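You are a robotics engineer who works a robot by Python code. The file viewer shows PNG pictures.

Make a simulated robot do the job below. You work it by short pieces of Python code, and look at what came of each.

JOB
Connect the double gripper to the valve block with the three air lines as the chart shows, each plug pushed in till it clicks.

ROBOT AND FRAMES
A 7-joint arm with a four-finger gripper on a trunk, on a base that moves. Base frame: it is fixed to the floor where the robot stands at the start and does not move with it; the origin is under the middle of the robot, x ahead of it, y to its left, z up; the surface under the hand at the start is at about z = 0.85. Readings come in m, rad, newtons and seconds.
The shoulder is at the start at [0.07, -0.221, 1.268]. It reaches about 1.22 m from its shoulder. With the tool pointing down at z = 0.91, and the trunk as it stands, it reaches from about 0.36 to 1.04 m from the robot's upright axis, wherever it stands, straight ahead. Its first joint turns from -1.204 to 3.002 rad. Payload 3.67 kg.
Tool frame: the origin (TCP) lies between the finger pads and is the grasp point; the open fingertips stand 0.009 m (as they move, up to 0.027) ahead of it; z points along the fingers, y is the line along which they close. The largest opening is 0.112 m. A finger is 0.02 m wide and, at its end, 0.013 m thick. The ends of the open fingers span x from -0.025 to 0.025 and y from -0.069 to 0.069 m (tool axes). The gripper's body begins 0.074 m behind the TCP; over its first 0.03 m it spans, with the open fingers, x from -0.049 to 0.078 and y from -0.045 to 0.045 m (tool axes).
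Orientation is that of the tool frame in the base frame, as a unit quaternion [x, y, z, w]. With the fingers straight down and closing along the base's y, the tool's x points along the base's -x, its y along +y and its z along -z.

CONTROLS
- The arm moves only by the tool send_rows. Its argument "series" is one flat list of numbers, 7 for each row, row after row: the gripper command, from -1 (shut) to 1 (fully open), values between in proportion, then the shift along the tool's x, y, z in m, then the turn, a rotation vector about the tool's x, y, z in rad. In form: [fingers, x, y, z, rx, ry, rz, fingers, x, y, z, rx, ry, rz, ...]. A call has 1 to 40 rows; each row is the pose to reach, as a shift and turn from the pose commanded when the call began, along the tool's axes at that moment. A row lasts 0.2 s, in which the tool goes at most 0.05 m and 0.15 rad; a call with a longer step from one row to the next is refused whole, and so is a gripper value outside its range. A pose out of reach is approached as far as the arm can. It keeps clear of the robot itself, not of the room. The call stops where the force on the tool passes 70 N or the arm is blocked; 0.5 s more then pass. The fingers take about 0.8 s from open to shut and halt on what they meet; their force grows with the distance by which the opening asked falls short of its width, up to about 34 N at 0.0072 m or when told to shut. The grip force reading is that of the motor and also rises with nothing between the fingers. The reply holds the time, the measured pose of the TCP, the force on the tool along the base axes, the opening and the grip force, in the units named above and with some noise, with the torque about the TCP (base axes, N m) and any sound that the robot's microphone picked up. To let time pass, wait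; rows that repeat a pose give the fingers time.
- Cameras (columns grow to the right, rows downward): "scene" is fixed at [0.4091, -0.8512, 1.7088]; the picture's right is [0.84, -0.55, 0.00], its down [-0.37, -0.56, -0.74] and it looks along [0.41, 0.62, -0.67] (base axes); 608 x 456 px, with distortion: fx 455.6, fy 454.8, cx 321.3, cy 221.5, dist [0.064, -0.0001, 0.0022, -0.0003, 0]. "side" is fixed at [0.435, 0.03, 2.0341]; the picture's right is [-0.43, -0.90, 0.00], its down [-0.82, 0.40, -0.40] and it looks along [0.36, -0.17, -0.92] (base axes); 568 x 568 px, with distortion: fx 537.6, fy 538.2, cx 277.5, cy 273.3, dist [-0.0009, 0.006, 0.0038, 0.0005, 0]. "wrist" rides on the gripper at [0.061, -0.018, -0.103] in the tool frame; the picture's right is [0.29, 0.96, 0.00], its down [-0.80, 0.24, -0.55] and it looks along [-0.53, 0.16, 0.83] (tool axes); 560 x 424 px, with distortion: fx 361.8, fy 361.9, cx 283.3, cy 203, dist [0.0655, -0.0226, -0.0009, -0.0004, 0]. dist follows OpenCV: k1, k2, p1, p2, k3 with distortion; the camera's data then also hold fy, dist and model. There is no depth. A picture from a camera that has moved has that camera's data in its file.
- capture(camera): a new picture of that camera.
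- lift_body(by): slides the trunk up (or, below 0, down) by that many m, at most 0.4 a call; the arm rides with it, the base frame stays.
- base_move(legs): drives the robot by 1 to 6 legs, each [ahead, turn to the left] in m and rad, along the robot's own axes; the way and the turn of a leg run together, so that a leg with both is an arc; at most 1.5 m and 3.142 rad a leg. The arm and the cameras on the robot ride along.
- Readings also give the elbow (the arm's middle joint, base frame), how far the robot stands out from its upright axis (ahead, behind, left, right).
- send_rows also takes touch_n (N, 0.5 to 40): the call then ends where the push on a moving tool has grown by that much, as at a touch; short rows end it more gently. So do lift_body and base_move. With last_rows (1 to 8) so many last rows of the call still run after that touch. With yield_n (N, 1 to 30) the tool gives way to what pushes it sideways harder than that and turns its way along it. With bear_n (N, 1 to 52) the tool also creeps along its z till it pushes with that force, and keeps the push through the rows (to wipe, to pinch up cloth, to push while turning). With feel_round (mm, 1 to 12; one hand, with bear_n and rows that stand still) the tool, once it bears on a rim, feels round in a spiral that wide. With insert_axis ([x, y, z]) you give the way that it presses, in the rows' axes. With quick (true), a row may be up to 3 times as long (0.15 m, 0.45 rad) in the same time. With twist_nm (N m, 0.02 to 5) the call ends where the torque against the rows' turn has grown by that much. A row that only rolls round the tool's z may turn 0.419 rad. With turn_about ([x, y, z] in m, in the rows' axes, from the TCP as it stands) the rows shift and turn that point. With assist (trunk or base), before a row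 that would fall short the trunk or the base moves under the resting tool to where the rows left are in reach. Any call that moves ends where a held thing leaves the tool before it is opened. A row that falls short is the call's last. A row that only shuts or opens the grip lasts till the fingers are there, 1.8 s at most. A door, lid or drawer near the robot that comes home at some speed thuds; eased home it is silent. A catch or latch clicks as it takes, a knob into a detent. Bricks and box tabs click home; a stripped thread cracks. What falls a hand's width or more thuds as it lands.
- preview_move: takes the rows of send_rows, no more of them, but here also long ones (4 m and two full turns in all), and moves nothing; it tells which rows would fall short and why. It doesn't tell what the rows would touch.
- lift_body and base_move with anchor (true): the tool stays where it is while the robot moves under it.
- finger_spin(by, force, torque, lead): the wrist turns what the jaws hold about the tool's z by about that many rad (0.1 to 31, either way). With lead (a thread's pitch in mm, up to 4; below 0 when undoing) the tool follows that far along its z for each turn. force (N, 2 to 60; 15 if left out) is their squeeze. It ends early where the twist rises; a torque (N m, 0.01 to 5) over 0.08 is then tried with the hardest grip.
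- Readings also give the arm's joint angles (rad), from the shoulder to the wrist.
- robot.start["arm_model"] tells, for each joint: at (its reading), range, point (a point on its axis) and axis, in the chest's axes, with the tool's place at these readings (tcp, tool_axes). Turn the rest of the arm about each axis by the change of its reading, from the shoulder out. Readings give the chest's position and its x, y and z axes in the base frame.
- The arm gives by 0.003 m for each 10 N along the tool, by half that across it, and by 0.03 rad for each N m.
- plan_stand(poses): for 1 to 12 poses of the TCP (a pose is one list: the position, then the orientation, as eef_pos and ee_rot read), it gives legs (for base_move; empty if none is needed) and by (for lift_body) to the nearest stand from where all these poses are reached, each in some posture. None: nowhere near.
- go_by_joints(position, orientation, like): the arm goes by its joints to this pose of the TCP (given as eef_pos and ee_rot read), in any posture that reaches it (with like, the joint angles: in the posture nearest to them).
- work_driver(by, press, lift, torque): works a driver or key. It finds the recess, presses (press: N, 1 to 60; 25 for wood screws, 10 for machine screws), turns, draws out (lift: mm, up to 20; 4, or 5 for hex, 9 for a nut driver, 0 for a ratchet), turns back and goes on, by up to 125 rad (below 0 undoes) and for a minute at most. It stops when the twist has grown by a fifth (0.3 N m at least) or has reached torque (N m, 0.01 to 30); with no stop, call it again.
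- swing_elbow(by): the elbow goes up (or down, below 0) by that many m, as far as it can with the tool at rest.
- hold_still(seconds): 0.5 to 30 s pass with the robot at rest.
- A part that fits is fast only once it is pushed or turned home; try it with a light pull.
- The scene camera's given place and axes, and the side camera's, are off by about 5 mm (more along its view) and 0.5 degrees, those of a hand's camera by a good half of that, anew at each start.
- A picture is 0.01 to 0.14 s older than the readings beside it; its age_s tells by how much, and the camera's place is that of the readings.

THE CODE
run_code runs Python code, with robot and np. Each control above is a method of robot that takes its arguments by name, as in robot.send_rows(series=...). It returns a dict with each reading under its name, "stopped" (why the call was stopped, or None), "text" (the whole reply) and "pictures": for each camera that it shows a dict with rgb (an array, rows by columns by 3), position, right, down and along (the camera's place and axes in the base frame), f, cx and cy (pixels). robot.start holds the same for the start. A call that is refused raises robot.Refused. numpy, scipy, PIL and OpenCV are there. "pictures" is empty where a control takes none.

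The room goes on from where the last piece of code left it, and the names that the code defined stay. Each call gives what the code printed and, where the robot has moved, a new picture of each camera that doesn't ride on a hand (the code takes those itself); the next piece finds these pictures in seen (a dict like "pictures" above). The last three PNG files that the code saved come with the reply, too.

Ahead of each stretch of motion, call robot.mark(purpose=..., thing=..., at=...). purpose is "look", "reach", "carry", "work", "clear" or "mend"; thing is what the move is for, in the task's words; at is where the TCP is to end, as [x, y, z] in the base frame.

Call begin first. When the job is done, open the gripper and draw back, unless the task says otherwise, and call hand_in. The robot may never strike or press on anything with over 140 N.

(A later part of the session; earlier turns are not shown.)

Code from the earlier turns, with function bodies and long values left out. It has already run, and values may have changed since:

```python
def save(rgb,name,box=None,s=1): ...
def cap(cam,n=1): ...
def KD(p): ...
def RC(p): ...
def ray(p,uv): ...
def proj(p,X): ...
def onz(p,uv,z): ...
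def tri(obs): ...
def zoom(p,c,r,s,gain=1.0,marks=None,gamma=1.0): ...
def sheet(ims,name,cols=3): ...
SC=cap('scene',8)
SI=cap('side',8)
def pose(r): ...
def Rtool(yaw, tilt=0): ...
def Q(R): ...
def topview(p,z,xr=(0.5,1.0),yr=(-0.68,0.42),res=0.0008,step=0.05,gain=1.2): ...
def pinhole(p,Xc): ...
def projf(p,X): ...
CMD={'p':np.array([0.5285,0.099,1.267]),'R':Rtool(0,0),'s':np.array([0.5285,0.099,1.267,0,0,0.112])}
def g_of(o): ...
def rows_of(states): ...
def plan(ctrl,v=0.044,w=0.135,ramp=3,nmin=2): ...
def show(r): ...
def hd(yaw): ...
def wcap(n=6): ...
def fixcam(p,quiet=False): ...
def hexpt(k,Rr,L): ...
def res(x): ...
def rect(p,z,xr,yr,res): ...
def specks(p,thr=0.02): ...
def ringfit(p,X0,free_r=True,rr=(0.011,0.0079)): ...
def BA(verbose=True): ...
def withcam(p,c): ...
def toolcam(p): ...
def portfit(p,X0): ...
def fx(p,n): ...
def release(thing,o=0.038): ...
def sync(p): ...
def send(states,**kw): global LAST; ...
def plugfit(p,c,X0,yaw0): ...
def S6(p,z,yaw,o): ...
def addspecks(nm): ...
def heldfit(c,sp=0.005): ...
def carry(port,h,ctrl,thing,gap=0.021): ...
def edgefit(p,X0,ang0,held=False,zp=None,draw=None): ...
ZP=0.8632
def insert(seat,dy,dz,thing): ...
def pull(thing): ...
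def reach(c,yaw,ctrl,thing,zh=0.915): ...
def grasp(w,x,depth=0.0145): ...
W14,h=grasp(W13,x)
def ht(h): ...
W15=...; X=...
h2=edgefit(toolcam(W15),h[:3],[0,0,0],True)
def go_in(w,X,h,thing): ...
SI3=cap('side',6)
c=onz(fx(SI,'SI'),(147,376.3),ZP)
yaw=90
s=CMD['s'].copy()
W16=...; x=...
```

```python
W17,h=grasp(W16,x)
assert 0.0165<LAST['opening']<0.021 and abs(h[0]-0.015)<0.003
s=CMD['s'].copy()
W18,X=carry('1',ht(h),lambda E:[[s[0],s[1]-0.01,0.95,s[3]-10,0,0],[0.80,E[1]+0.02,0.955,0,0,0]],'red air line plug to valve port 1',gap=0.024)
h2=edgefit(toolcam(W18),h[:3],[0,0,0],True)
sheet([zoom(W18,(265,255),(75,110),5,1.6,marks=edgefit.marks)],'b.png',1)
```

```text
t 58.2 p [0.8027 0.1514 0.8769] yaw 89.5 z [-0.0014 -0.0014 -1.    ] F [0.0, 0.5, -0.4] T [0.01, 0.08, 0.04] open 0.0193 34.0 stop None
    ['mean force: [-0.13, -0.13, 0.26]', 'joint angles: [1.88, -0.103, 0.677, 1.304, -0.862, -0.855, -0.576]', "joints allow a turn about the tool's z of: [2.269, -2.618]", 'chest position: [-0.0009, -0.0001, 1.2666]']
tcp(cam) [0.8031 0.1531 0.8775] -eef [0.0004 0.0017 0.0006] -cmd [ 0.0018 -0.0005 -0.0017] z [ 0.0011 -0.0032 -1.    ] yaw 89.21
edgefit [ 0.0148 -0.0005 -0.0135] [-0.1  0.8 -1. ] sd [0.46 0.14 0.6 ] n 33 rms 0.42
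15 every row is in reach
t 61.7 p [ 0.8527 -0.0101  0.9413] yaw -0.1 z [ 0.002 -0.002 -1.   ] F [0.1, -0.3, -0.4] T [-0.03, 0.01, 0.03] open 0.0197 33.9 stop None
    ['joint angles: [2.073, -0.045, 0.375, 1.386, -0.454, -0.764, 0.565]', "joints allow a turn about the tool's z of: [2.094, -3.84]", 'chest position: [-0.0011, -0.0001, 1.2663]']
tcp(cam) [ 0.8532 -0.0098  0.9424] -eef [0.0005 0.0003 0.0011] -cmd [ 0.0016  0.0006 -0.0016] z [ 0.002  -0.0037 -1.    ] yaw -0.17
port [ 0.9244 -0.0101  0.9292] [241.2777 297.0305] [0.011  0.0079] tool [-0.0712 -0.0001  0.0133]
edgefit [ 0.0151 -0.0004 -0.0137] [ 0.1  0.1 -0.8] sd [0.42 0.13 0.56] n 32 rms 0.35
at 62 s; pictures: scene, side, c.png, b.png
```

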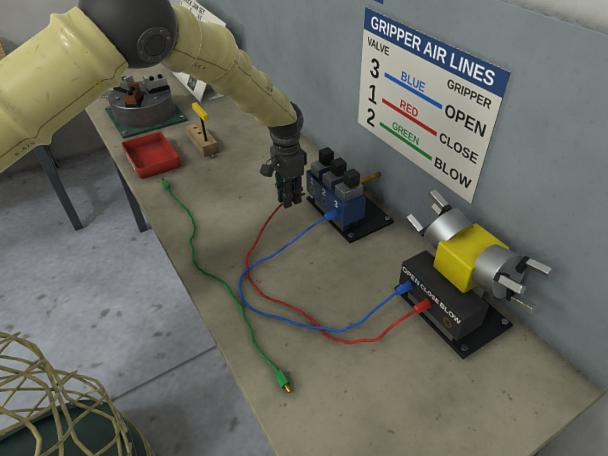

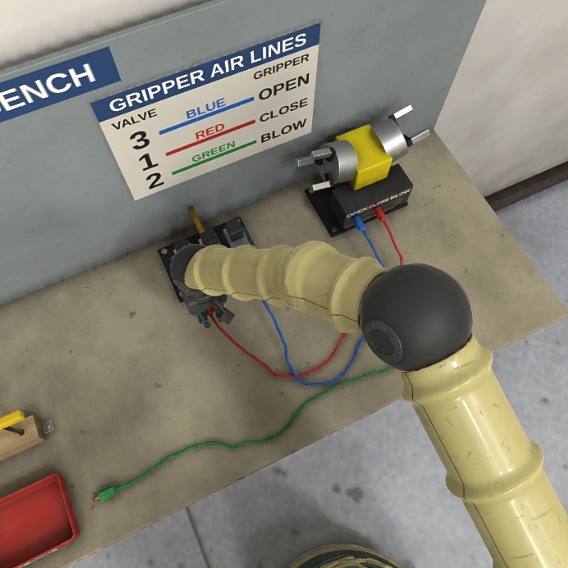

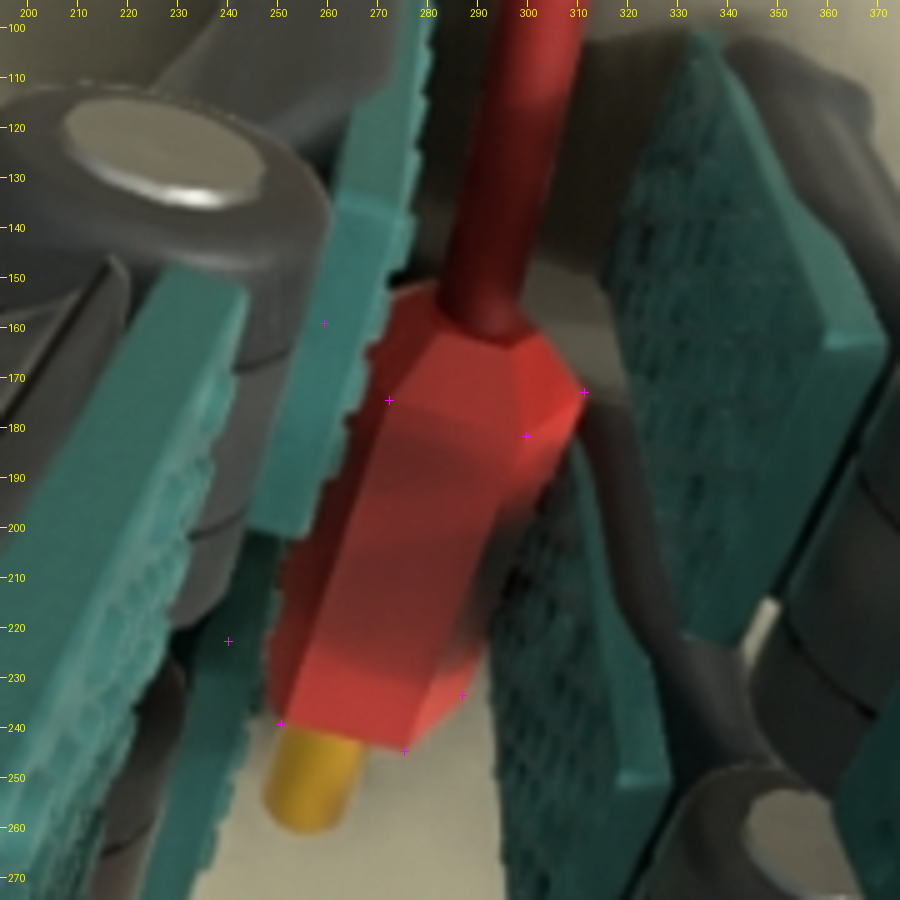

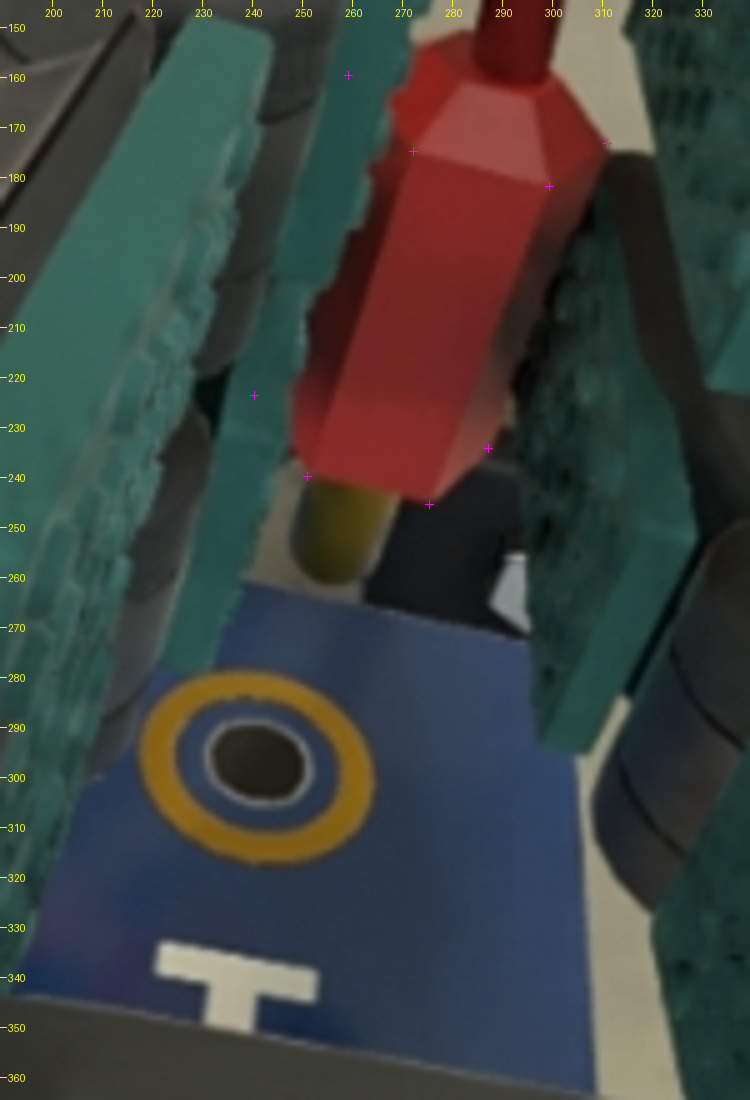

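```python
ok=go_in(W18,X,h2,'red plug in valve port 1')
SI4=cap('side',6);SC4=cap('scene',6)
sheet([topview(fx(SI4,'SI'),0.863),topview(fx(SC4,'SC'),0.863)],'a.png',1)
sheet([zoom(SI4,(106,494),18,12),zoom(SI,(106,494),18,12)],'c.png',2)
```

```text
seat,dy,dz [0.0401 0.0002 0.0019]
t 64.1 p [ 0.8815 -0.0105  0.9448] yaw -0.3 z [-0.002 -0.004 -1.   ] F [-2.4, -1.7, -1.9] T [-0.06, 0.11, -0.06] open 0.0197 33.9 stop None
    ['joint angles: [2.035, -0.047, 0.379, 1.286, -0.442, -0.827, 0.532]', "joints allow a turn about the tool's z of: [2.269, -3.84]", 'chest position: [-0.0006, -0.0004, 1.2663]']
t 66.2 p [ 0.8941 -0.0101  0.9446] yaw -0.3 z [-0.01   -0.004  -0.9999] F [-18.8, 0.1, -0.6] T [-0.05, 0.27, -0.05] open 0.0197 33.4 stop None
    ['joint angles: [2.009, -0.049, 0.38, 1.23, -0.435, -0.864, 0.511]', "joints allow a turn about the tool's z of: [2.443, -3.84]", 'chest position: [-0.0008, -0.0008, 1.267]', 'heard: snap']
t 67.0 p [ 0.8938 -0.0102  0.9441] yaw -0.2 z [ 0.006 -0.002 -1.   ] F [8.9, 1.6, -4.9] T [0.04, 0.02, 0.05] open 0.0197 33.9 stop None
    ['joint angles: [2.021, -0.049, 0.377, 1.253, -0.438, -0.838, 0.517]', "joints allow a turn about the tool's z of: [2.443, -3.84]", 'chest position: [0.0022, -0.0007, 1.2654]']
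True
tcp(cam) [ 0.8928 -0.011   0.9436] -eef [-0.001  -0.0008 -0.0005] -cmd [ 0.0038 -0.0009 -0.0024] z [ 0.0046 -0.0013 -1.    ] yaw -0.19
at 67 s; pictures: scene, side, b.png, a.png, c.png
```

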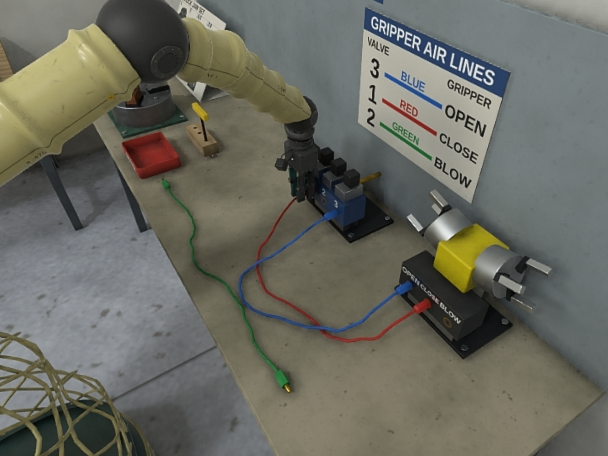

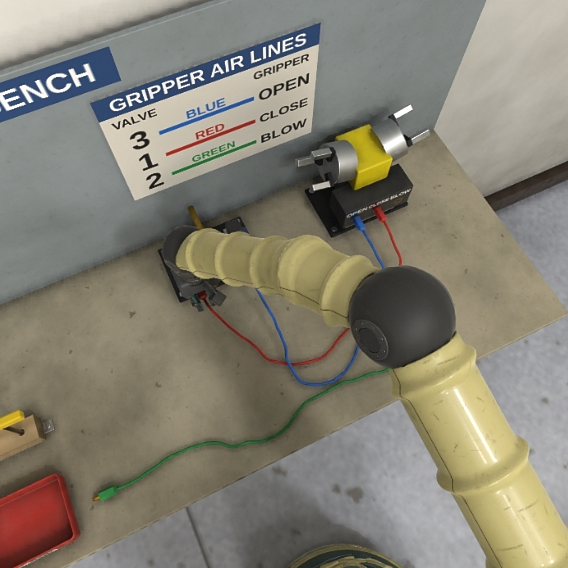

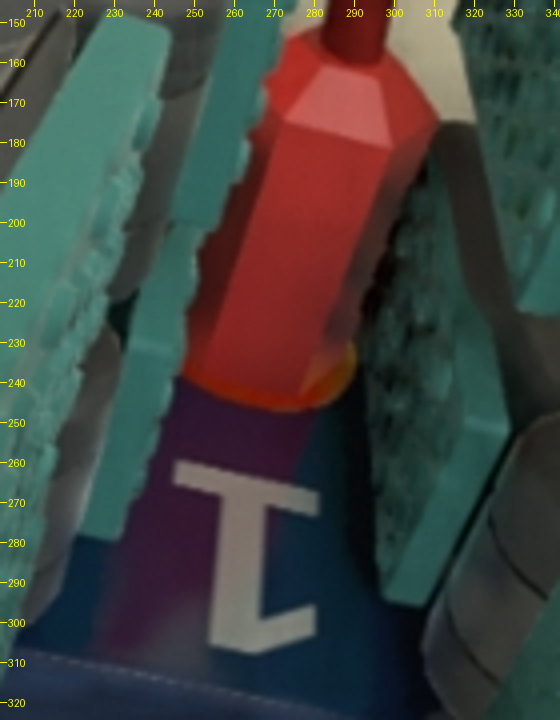

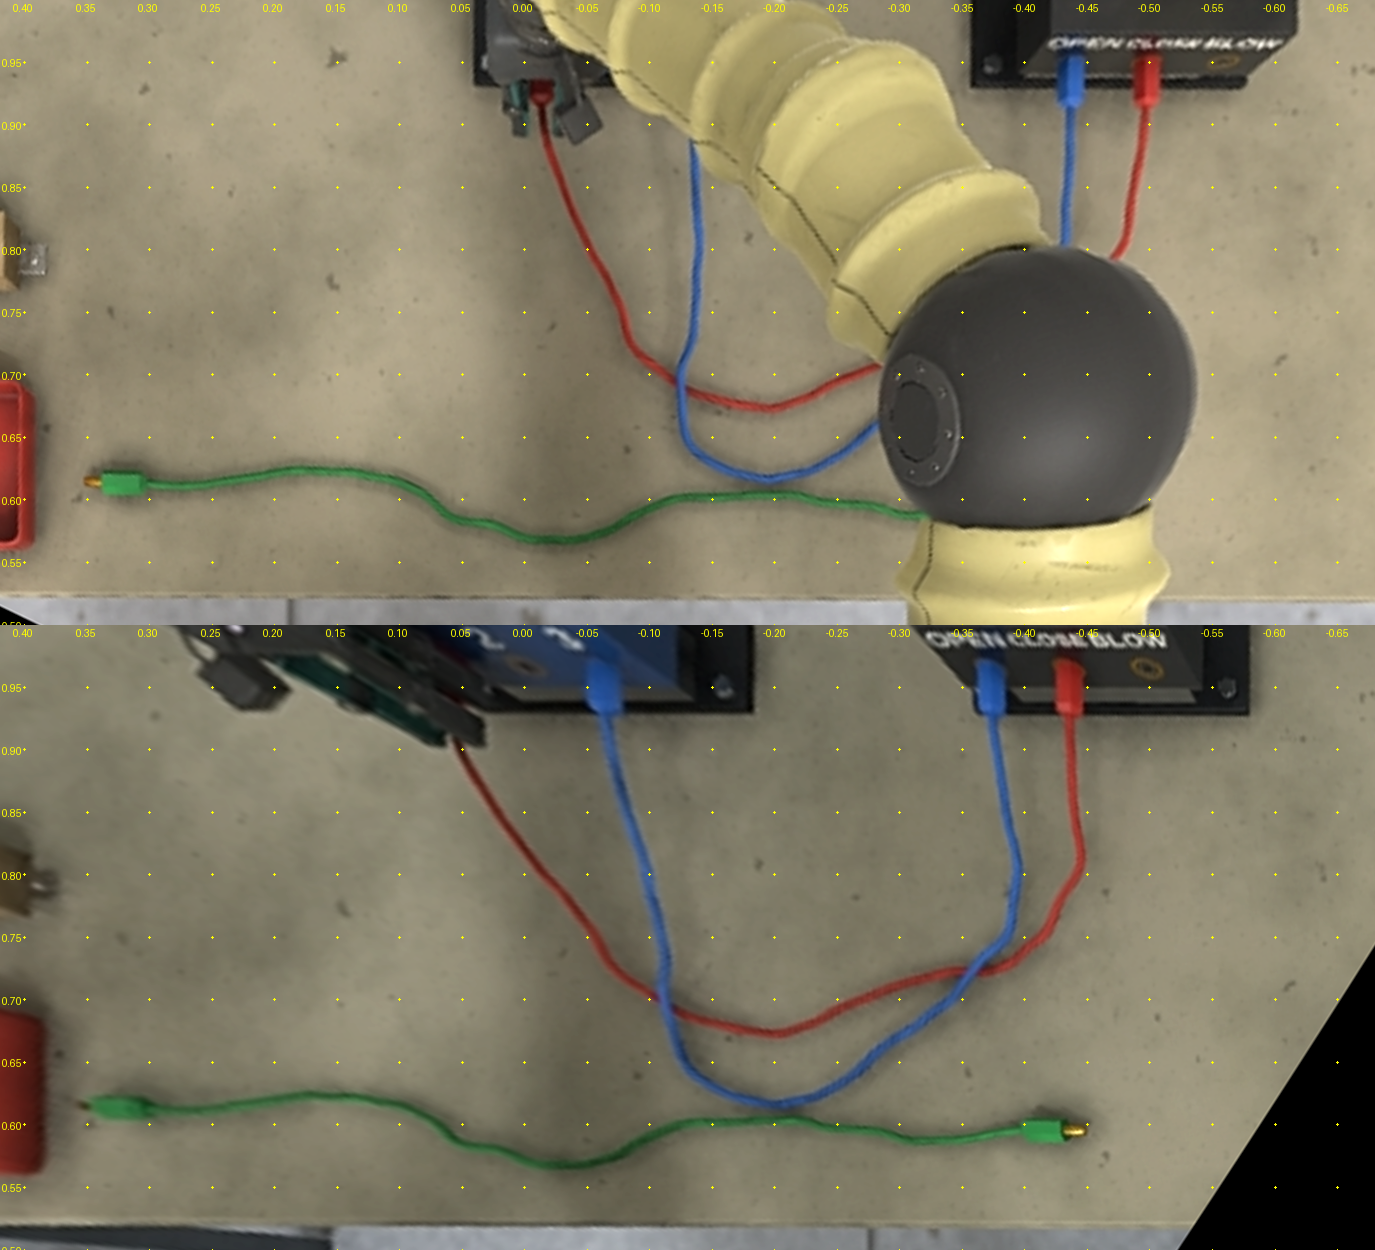

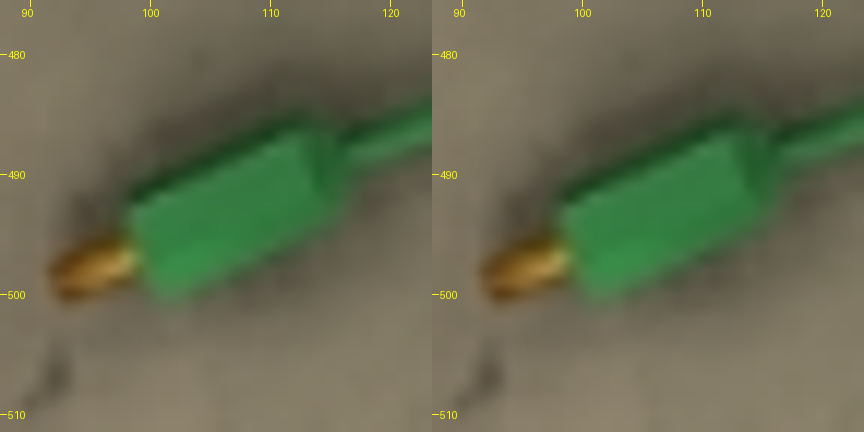

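```python
sheet([zoom(SC4,(283,381),18,12),zoom(SC,(283,381),18,12)],'c.png',2)
c=onz(fx(SI,'SI'),(425.3,346),ZP);print(c,onz(fx(SC,'SC'),(281.8,378.6),ZP));yaw=-89
c=c+[0.001,0.001,0]
release('red plug in valve port 1');s=CMD['s'].copy()
W19,x=reach(c,yaw,lambda G:[[0.875,s[1],1.04,0,0,0.038],[0.80,s[1]-0.07,1.03,-15,0,0.038],[G[0],G[1],1.03,yaw,0,0.038]],'green air line, plug for BLOW')
```

```text
[ 0.5959 -0.4187  0.8632] [ 0.5965 -0.4165  0.8632]
t 69.2 p [ 0.89   -0.01    0.9448] yaw 0.0 z [ 0.004 -0.002 -1.   ] F [-0.7, -0.4, 0.0] T [0.02, 0.0, 0.03] open 0.038 0.1 stop None
    ['joint angles: [2.023, -0.051, 0.377, 1.257, -0.435, -0.838, 0.518]', "joints allow a turn about the tool's z of: [2.269, -3.84]", 'chest position: [0.0002, -0.0007, 1.2655]']
16 every row is in reach
t 73.0 p [ 0.5955 -0.4009  0.915 ] yaw -88.9 z [ 0.  0. -1.] F [0.4, 0.0, -0.4] T [-0.01, 0.01, -0.02] open 0.038 0.0 stop None
    ['joint angles: [2.349, 0.246, -0.222, 2.08, -0.047, -0.239, 1.267]', "joints allow a turn about the tool's z of: [2.793, -5.236]", 'chest position: [0.0002, -0.0009, 1.2658]']
tcp(cam) [ 0.5952 -0.4007  0.9134] -eef [-0.0003  0.0002 -0.0016] -cmd [-0.0015  0.0015 -0.0016] z [-0.0012  0.0014 -1.    ] yaw -89.03
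edgefit [ 0.596  -0.4159  0.863 ] [-91.3   0.1   0. ] sd [0.08 0.29 0.48] n 36 rms 0.21
tool [-0.0153  0.0006  0.0504]
at 73 s; pictures: scene, side, c.png, a.png
```

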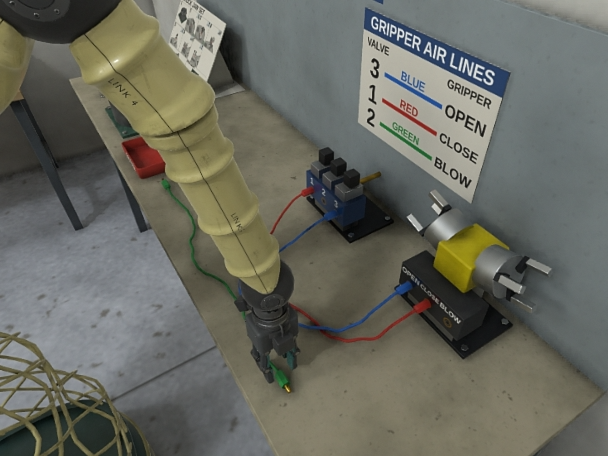

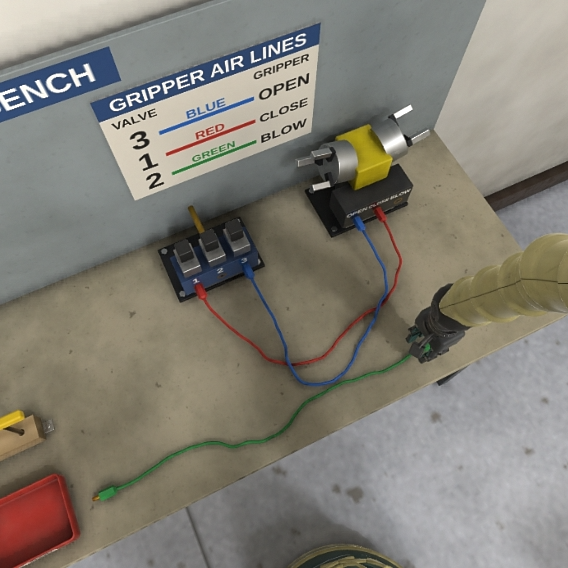

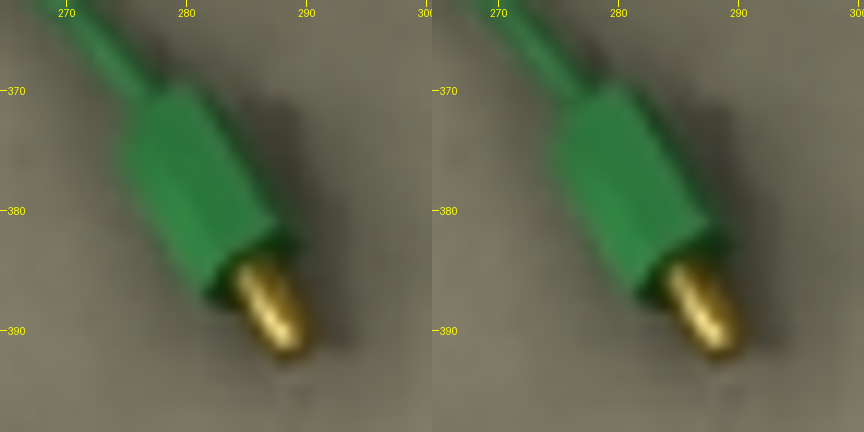

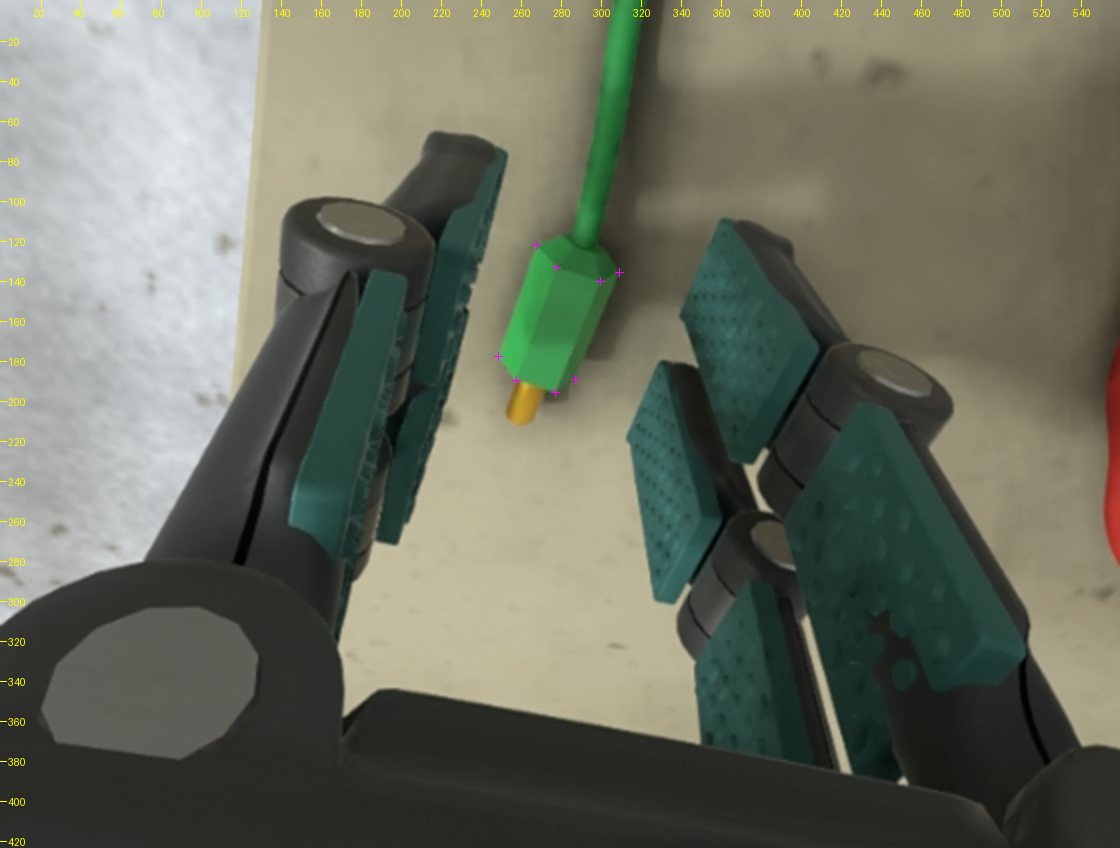

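```python
W20,h=grasp(W19,x)
assert 0.0165<LAST['opening']<0.021 and abs(h[0]-0.015)<0.003
s=CMD['s'].copy()
W21,X=carry('B',ht(h),lambda E:[[s[0],s[1]-0.04,0.97,s[3]+8,0,0],[0.68,E[1]-0.03,0.965,-25,0,0],[0.79,E[1],0.947,0,0,0]],'green air line plug to gripper port BLOW',gap=0.025)
h2=edgefit(toolcam(W21),h[:3],[0,0,0],True)
sheet([zoom(W21,(265,255),(75,110),5,1.6,marks=edgefit.marks)],'b.png',1)
```

```text
t 75.0 p [ 0.5972 -0.4017  0.879 ] yaw -91.5 z [-0.0028  0.     -1.    ] F [1.2, 0.1, 0.1] T [0.03, 0.01, -0.02] open 0.0195 33.7 stop None
    ['mean force: [-0.11, 0.18, -0.2]', 'joint angles: [2.276, 0.257, -0.209, 2.051, -0.017, -0.202, 1.285]', "joints allow a turn about the tool's z of: [2.793, -5.411]", 'chest position: [0.0002, -0.001, 1.2658]']
tcp(cam) [ 0.597  -0.4009  0.8793] -eef [-0.0002  0.0008  0.0003] -cmd [-0.0008  0.0009  0.0002] z [-0.0065  0.0022 -1.    ] yaw -91.60
edgefit [ 0.0138  0.0001 -0.0143] [-0.6  0.9  3.6] sd [0.4  0.13 0.54] n 32 rms 0.43
16 every row is in reach
t 78.8 p [ 0.8496 -0.5265  0.9418] yaw -0.1 z [ 0.004 -0.006 -1.   ] F [0.7, 0.6, 0.1] T [0.01, 0.0, -0.06] open 0.0195 33.9 stop None
    ['joint angles: [2.098, 0.583, 0.185, 1.295, -0.614, -0.855, 0.003]', "joints allow a turn about the tool's z of: [3.84, -3.142]", 'chest position: [-0.0001, -0.0017, 1.2653]']
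tcp(cam) [ 0.8498 -0.5263  0.9415] -eef [ 0.0002  0.0002 -0.0003] -cmd [-0.0004 -0.0014 -0.0033] z [ 0.0021 -0.0067 -1.    ] yaw -0.23
port [ 0.9202 -0.526   0.9285] [243.507  296.4189] [0.0111 0.0078] tool [-0.0704  0.0007  0.0131]
edgefit [ 0.0143 -0.0004 -0.0147] [-0.4  0.  -0.3] sd [0.41 0.13 0.55] n 31 rms 0.29
at 79 s; pictures: scene, side, c.png, b.png
```

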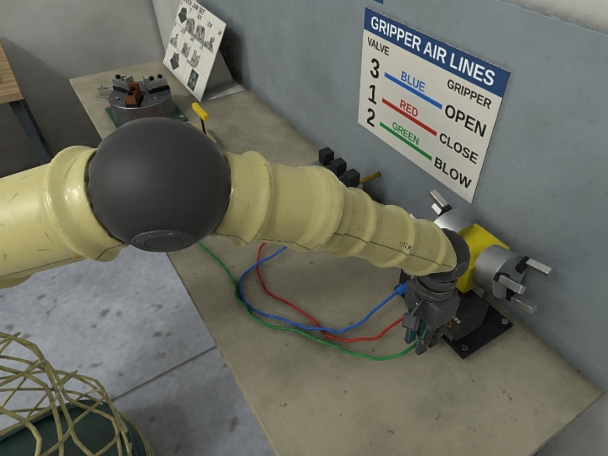

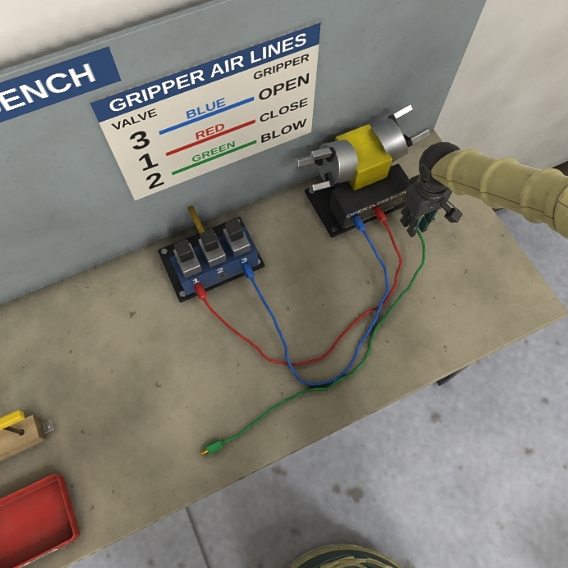

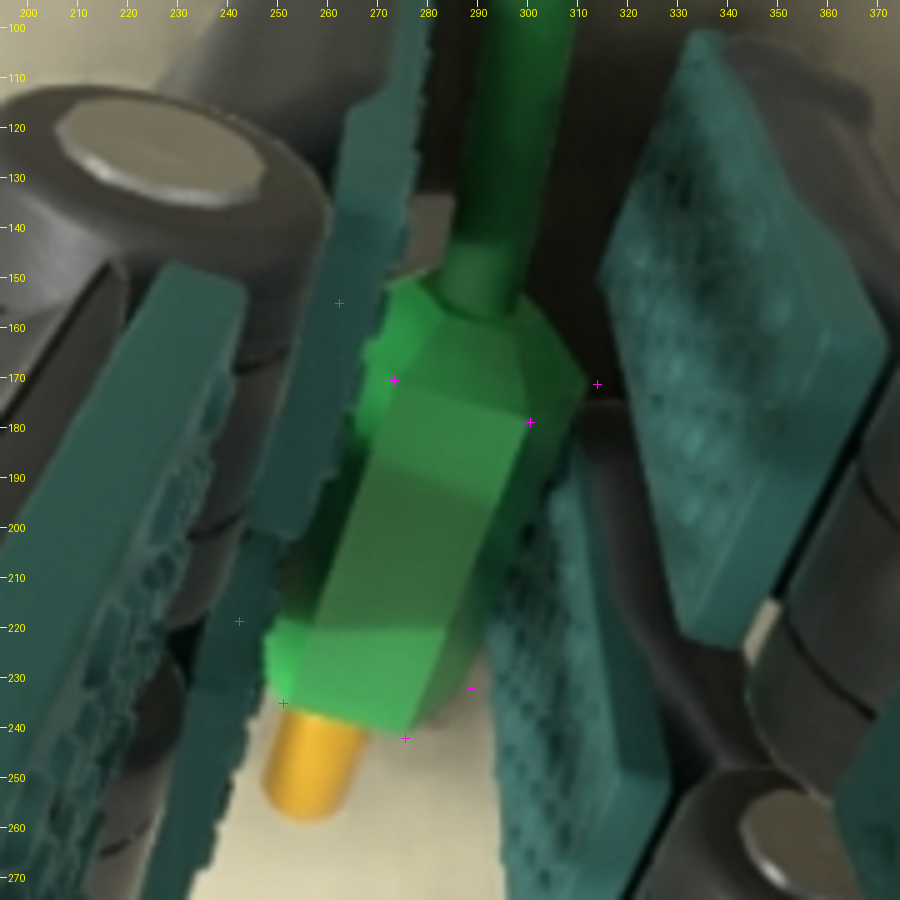

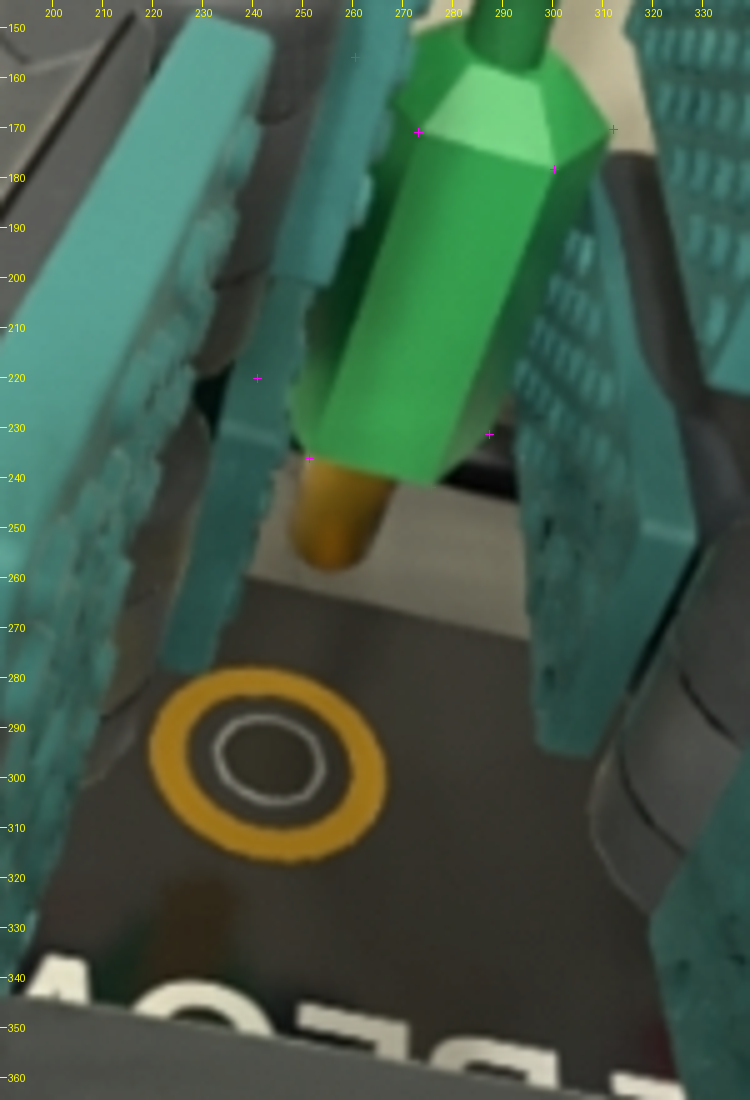

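```python
h2[2]+=0.0003
ok=go_in(W21,X+[0.0007,0,0],h2,'green plug in gripper port BLOW')
SI5=cap('side',8)
sheet([topview(fx(SI5,'SI'),0.863)],'a.png',1)
sheet([zoom(SI5,(225,442),30,12)],'c.png',1)
```

```text
seat,dy,dz [0.0408 0.001  0.0028]
t 81.4 p [ 0.8806 -0.526   0.9449] yaw -0.2 z [-0.002  0.002 -1.   ] F [-1.3, -0.6, -0.2] T [0.01, 0.08, 0.03] open 0.0195 33.6 stop None
    ['joint angles: [2.04, 0.56, 0.225, 1.182, -0.578, -0.918, -0.031]', "joints allow a turn about the tool's z of: [3.84, -3.142]", 'chest position: [-0.0002, -0.0016, 1.2653]']
t 83.4 p [ 0.891  -0.5264  0.946 ] yaw -0.1 z [-0.014   0.     -0.9999] F [-25.0, 2.3, 1.2] T [0.02, 0.3, -0.03] open 0.0195 34.2 stop None
    ['joint angles: [2.007, 0.546, 0.239, 1.122, -0.56, -0.956, -0.051]', "joints allow a turn about the tool's z of: [3.665, -3.142]", 'chest position: [-0.0024, -0.0006, 1.2662]', 'heard: snap']
t 84.2 p [ 0.8898 -0.5257  0.9458] yaw -0.3 z [ 0.006 -0.004 -1.   ] F [10.6, -5.8, -1.0] T [-0.12, -0.15, -0.24] open 0.0195 33.8 stop None
    ['joint angles: [2.03, 0.55, 0.225, 1.159, -0.569, -0.918, -0.033]', "joints allow a turn about the tool's z of: [3.84, -3.142]", 'chest position: [0.0021, -0.0012, 1.2659]']
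True
tcp(cam) [ 0.8916 -0.5264  0.9447] -eef [ 0.0018 -0.0007 -0.0011] -cmd [ 0.0058 -0.0025 -0.003 ] z [ 0.0026 -0.0059 -1.    ] yaw -0.49
at 84 s; pictures: scene, side, b.png, a.png, c.png
```

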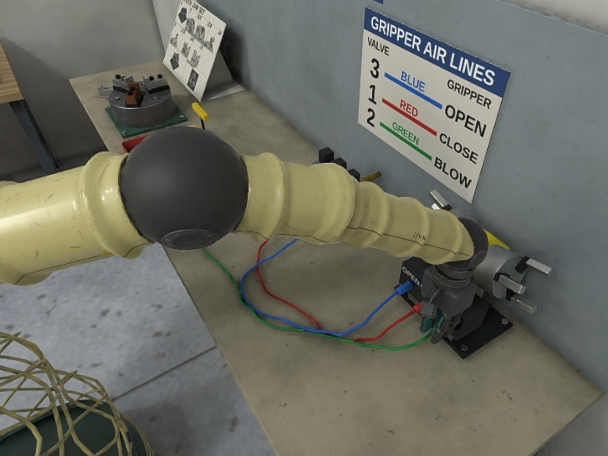

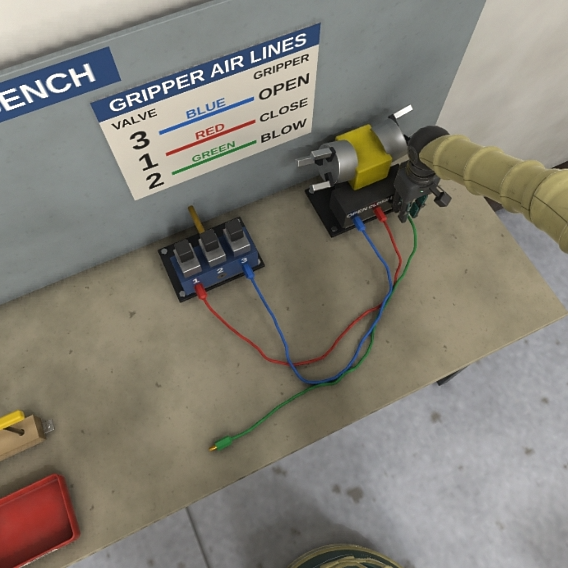

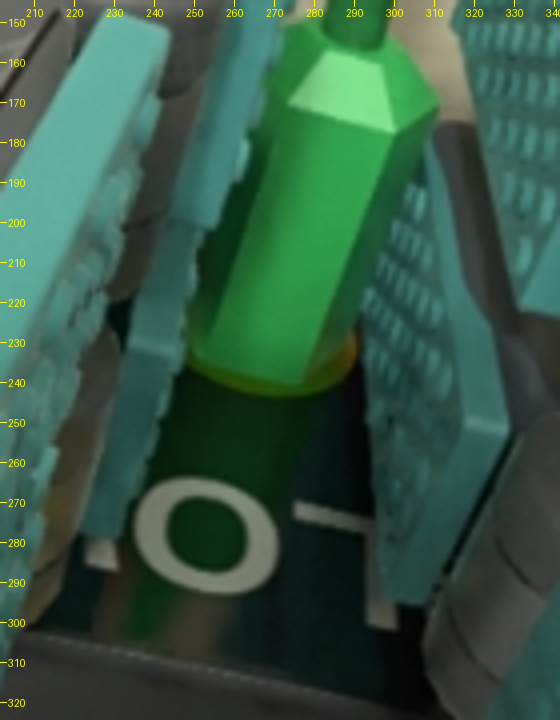

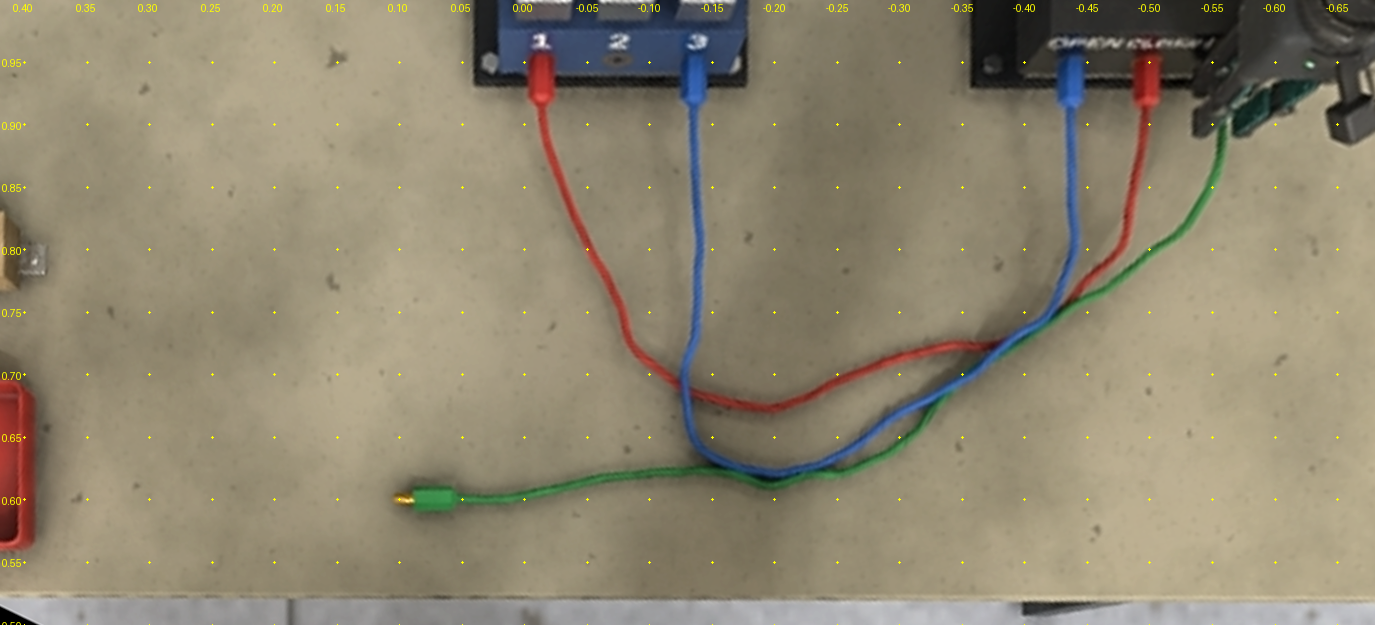

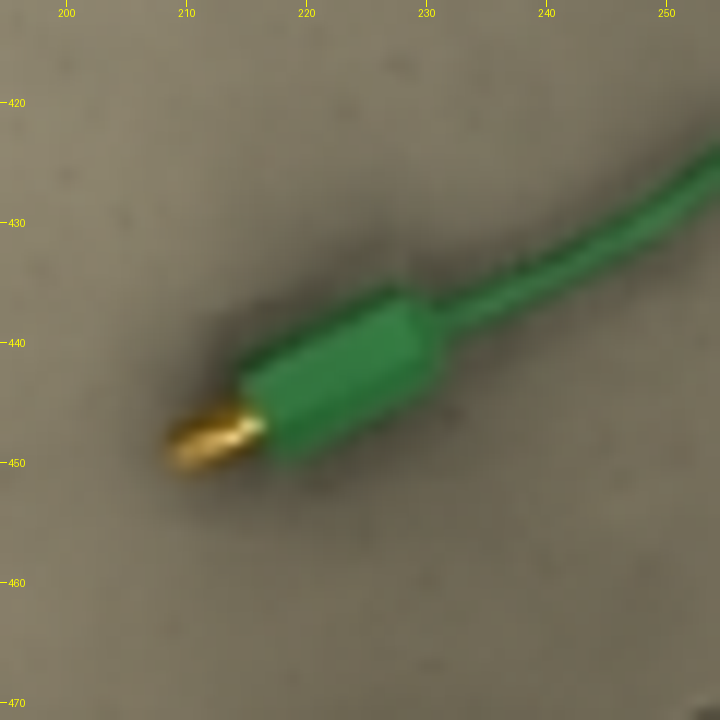

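```python
c=onz(fx(SI5,'SI'),(222.7,443),ZP);print(c);yaw=89.5
release('green plug in gripper port BLOW');s=CMD['s'].copy()
W22,x=reach(c,yaw,lambda G:[[0.875,s[1],1.045,0,0,0.038],[0.78,s[1]+0.07,1.04,15,0,0.038],[G[0],G[1],1.04,yaw,0,0.038]],'green air line, plug for valve 2',zh=0.917)
```

```text
[0.6007 0.0742 0.8632]
t 86.5 p [ 0.8875 -0.5247  0.9444] yaw 0.1 z [-0.004  0.002 -1.   ] F [0.1, -0.6, 0.4] T [-0.03, 0.0, 0.02] open 0.0379 0.2 stop None
    ['joint angles: [2.028, 0.552, 0.229, 1.157, -0.565, -0.929, -0.045]', "joints allow a turn about the tool's z of: [3.84, -3.142]", 'chest position: [0.0007, -0.0005, 1.2654]']
20 every row is in reach
t 91.1 p [0.5995 0.0604 0.9177] yaw 89.2 z [ 0.0014  0.0042 -1.    ] F [0.5, 0.4, -0.4] T [0.0, 0.03, -0.02] open 0.0379 0.1 stop None
    ['joint angles: [2.196, -0.038, 0.578, 1.972, -1.007, -0.524, -0.227]', "joints allow a turn about the tool's z of: [1.745, -2.967]", 'chest position: [-0.0005, 0.0003, 1.2647]']
tcp(cam) [0.6013 0.0614 0.9165] -eef [ 0.0018  0.001  -0.0012] -cmd [ 0.0007  0.0027 -0.0005] z [ 0.0004  0.0004 -1.    ] yaw 89.22
edgefit [0.6038 0.0716 0.8672] [ 90.4   0.7 -20.8] sd [0.15 0.56 0.97] n 28 rms 0.64
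tool [-0.0102 -0.0024  0.0493]
at 91 s; pictures: scene, side, a.png
```

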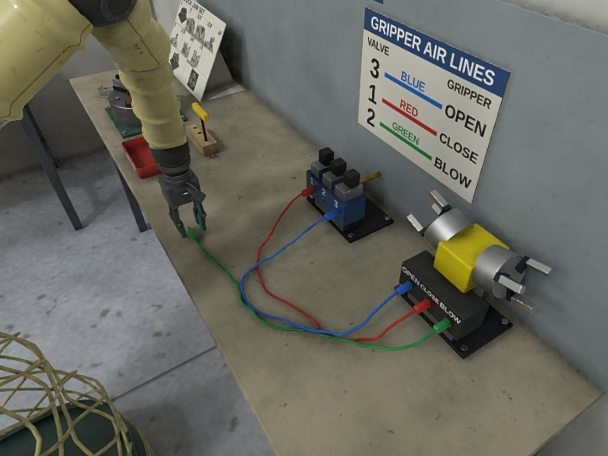

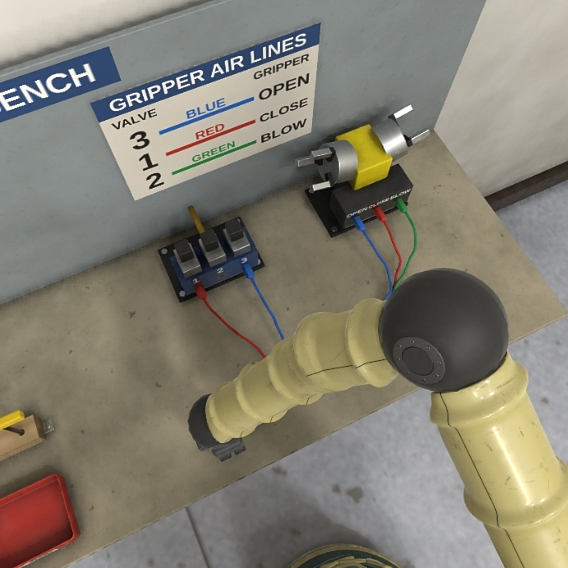

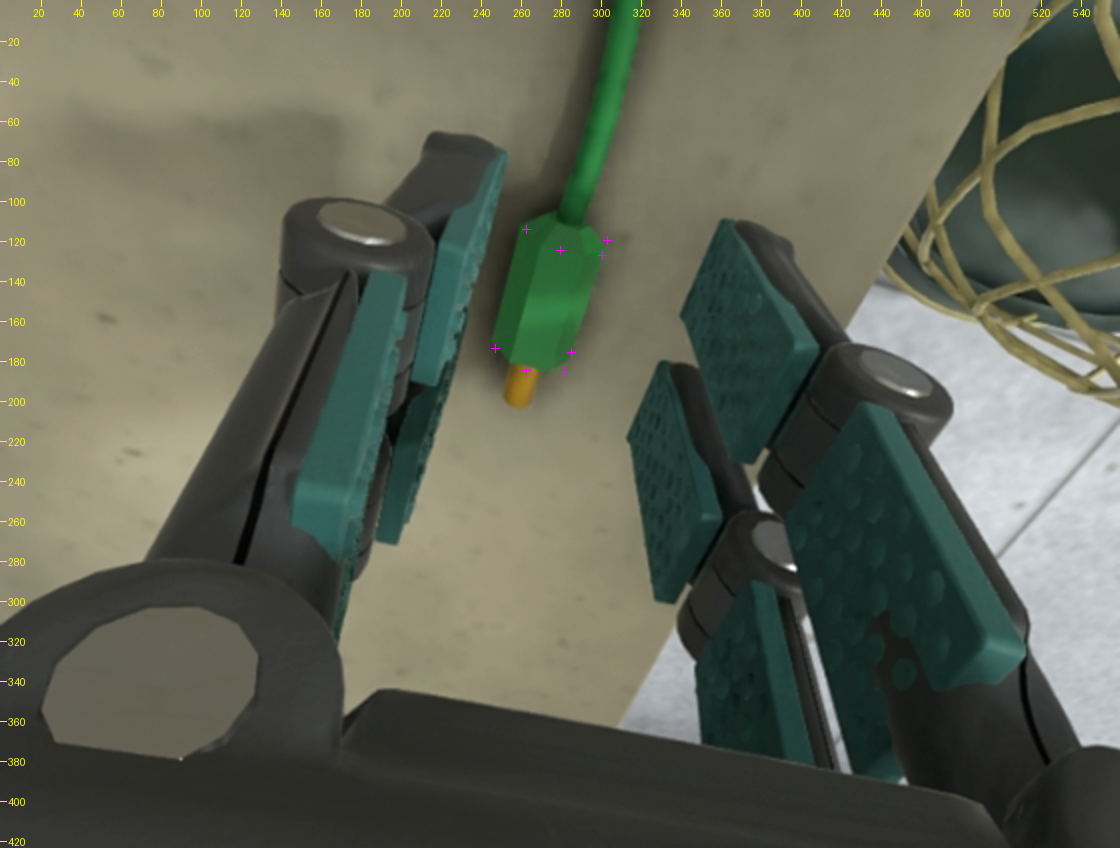

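```python
x=edgefit(W22,[0.6038,0.073,0.8635],[91,0,0]);print('tool',W22['Rt'].T@(x[:3]-W22['tcp']))
sheet([zoom(W22,(275,150),(60,65),7,1.5,marks=edgefit.marks)],'a.png',1)
```

```text
edgefit [0.6043 0.0737 0.8631] [90.3  0.1 -0.2] sd [0.06 0.32 0.54] n 34 rms 0.25
tool [-0.0123 -0.0028  0.0534]
at 91 s; pictures: a.png
```

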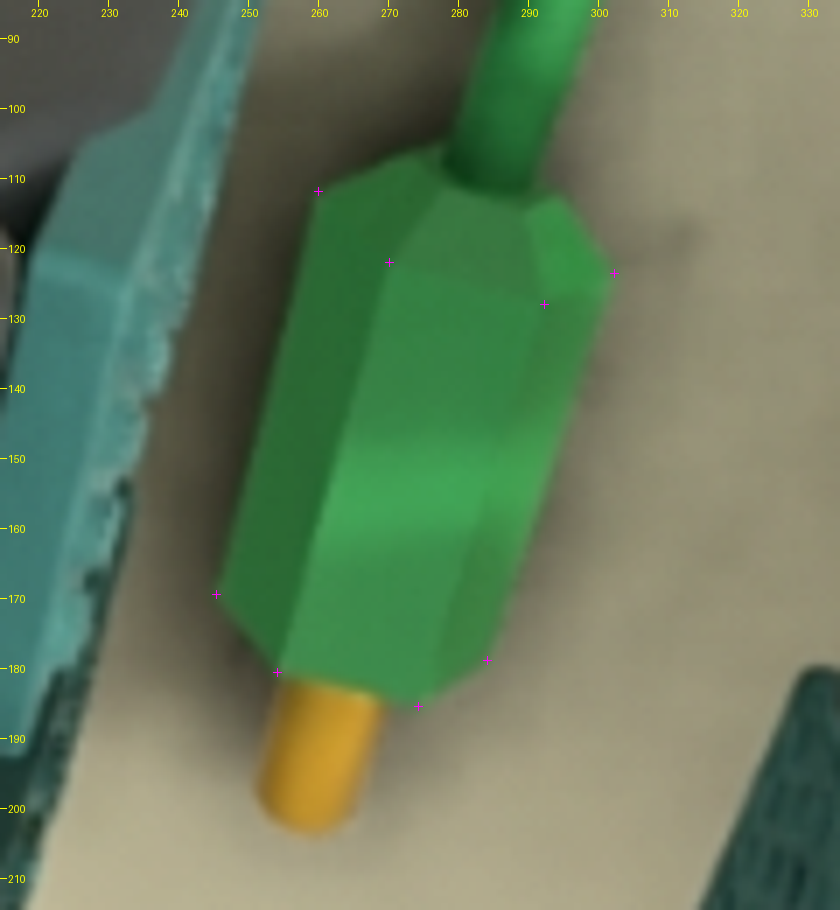

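```python
W23,h=grasp(W22,x)
assert 0.0165<LAST['opening']<0.021 and abs(h[0]-0.015)<0.003
s=CMD['s'].copy()
W24,X=carry('2',ht(h),lambda E:[[s[0]+0.01,s[1],0.98,s[3]-10,0,0],[0.70,E[1]+0.03,1.01,25,0,0],[0.81,E[1],0.975,0,0,0]],'green air line plug to valve port 2',gap=0.025)
h2=edgefit(toolcam(W24),h[:3],[0,0,0],True)
sheet([zoom(W24,(265,255),(75,110),5,1.6,marks=edgefit.marks)],'b.png',1)
sheet([zoom(W24,(280,212),(280,212),2,1.2)],'a.png',1)
```

```text
t 94.4 p [0.6046 0.0562 0.8777] yaw 90.2 z [ 0. -0. -1.] F [-1.1, 0.2, 2.5] T [0.0, 0.02, 0.0] open 0.0194 33.7 stop None
    ['mean force: [-0.22, -0.21, 1.19]', 'joint angles: [2.143, -0.075, 0.529, 1.946, -1.04, -0.468, -0.223]', "joints allow a turn about the tool's z of: [1.745, -2.967]", 'chest position: [-0.0006, 0.0005, 1.2648]']
tcp(cam) [0.6045 0.0566 0.8774] -eef [-0.0001  0.0004 -0.0003] -cmd [ 0.0008  0.0011 -0.0007] z [ 0.0006 -0.0004 -1.    ] yaw 90.15
edgefit [ 0.0169 -0.0005 -0.0134] [-0.4  0.4 -1.4] sd [0.46 0.14 0.59] n 33 rms 0.43
15 every row is in reach
t 98.0 p [ 0.8474 -0.0685  0.9419] yaw -0.2 z [ 0.  0. -1.] F [0.5, 0.3, -0.9] T [-0.01, 0.02, -0.01] open 0.0191 33.9 stop None
    ['joint angles: [2.1, 0.024, 0.339, 1.445, -0.463, -0.737, 0.511]', "joints allow a turn about the tool's z of: [2.443, -3.84]", 'chest position: [0.0, -0.0008, 1.2656]']
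tcp(cam) [ 0.8481 -0.0694  0.9419] -eef [ 0.0007 -0.0009 -0.    ] -cmd [-0.0004 -0.0016 -0.002 ] z [-0.     -0.0022 -1.    ] yaw -0.17
port [ 0.9251 -0.0682  0.9273] [241.9094 303.7395] [0.011  0.0079] tool [-0.077   0.0014  0.0145]
edgefit [ 0.0166  0.     -0.013 ] [0.1 0.1 2.8] sd [0.44 0.14 0.56] n 31 rms 0.42
at 98 s; pictures: scene, side, c.png, b.png, a.png
```

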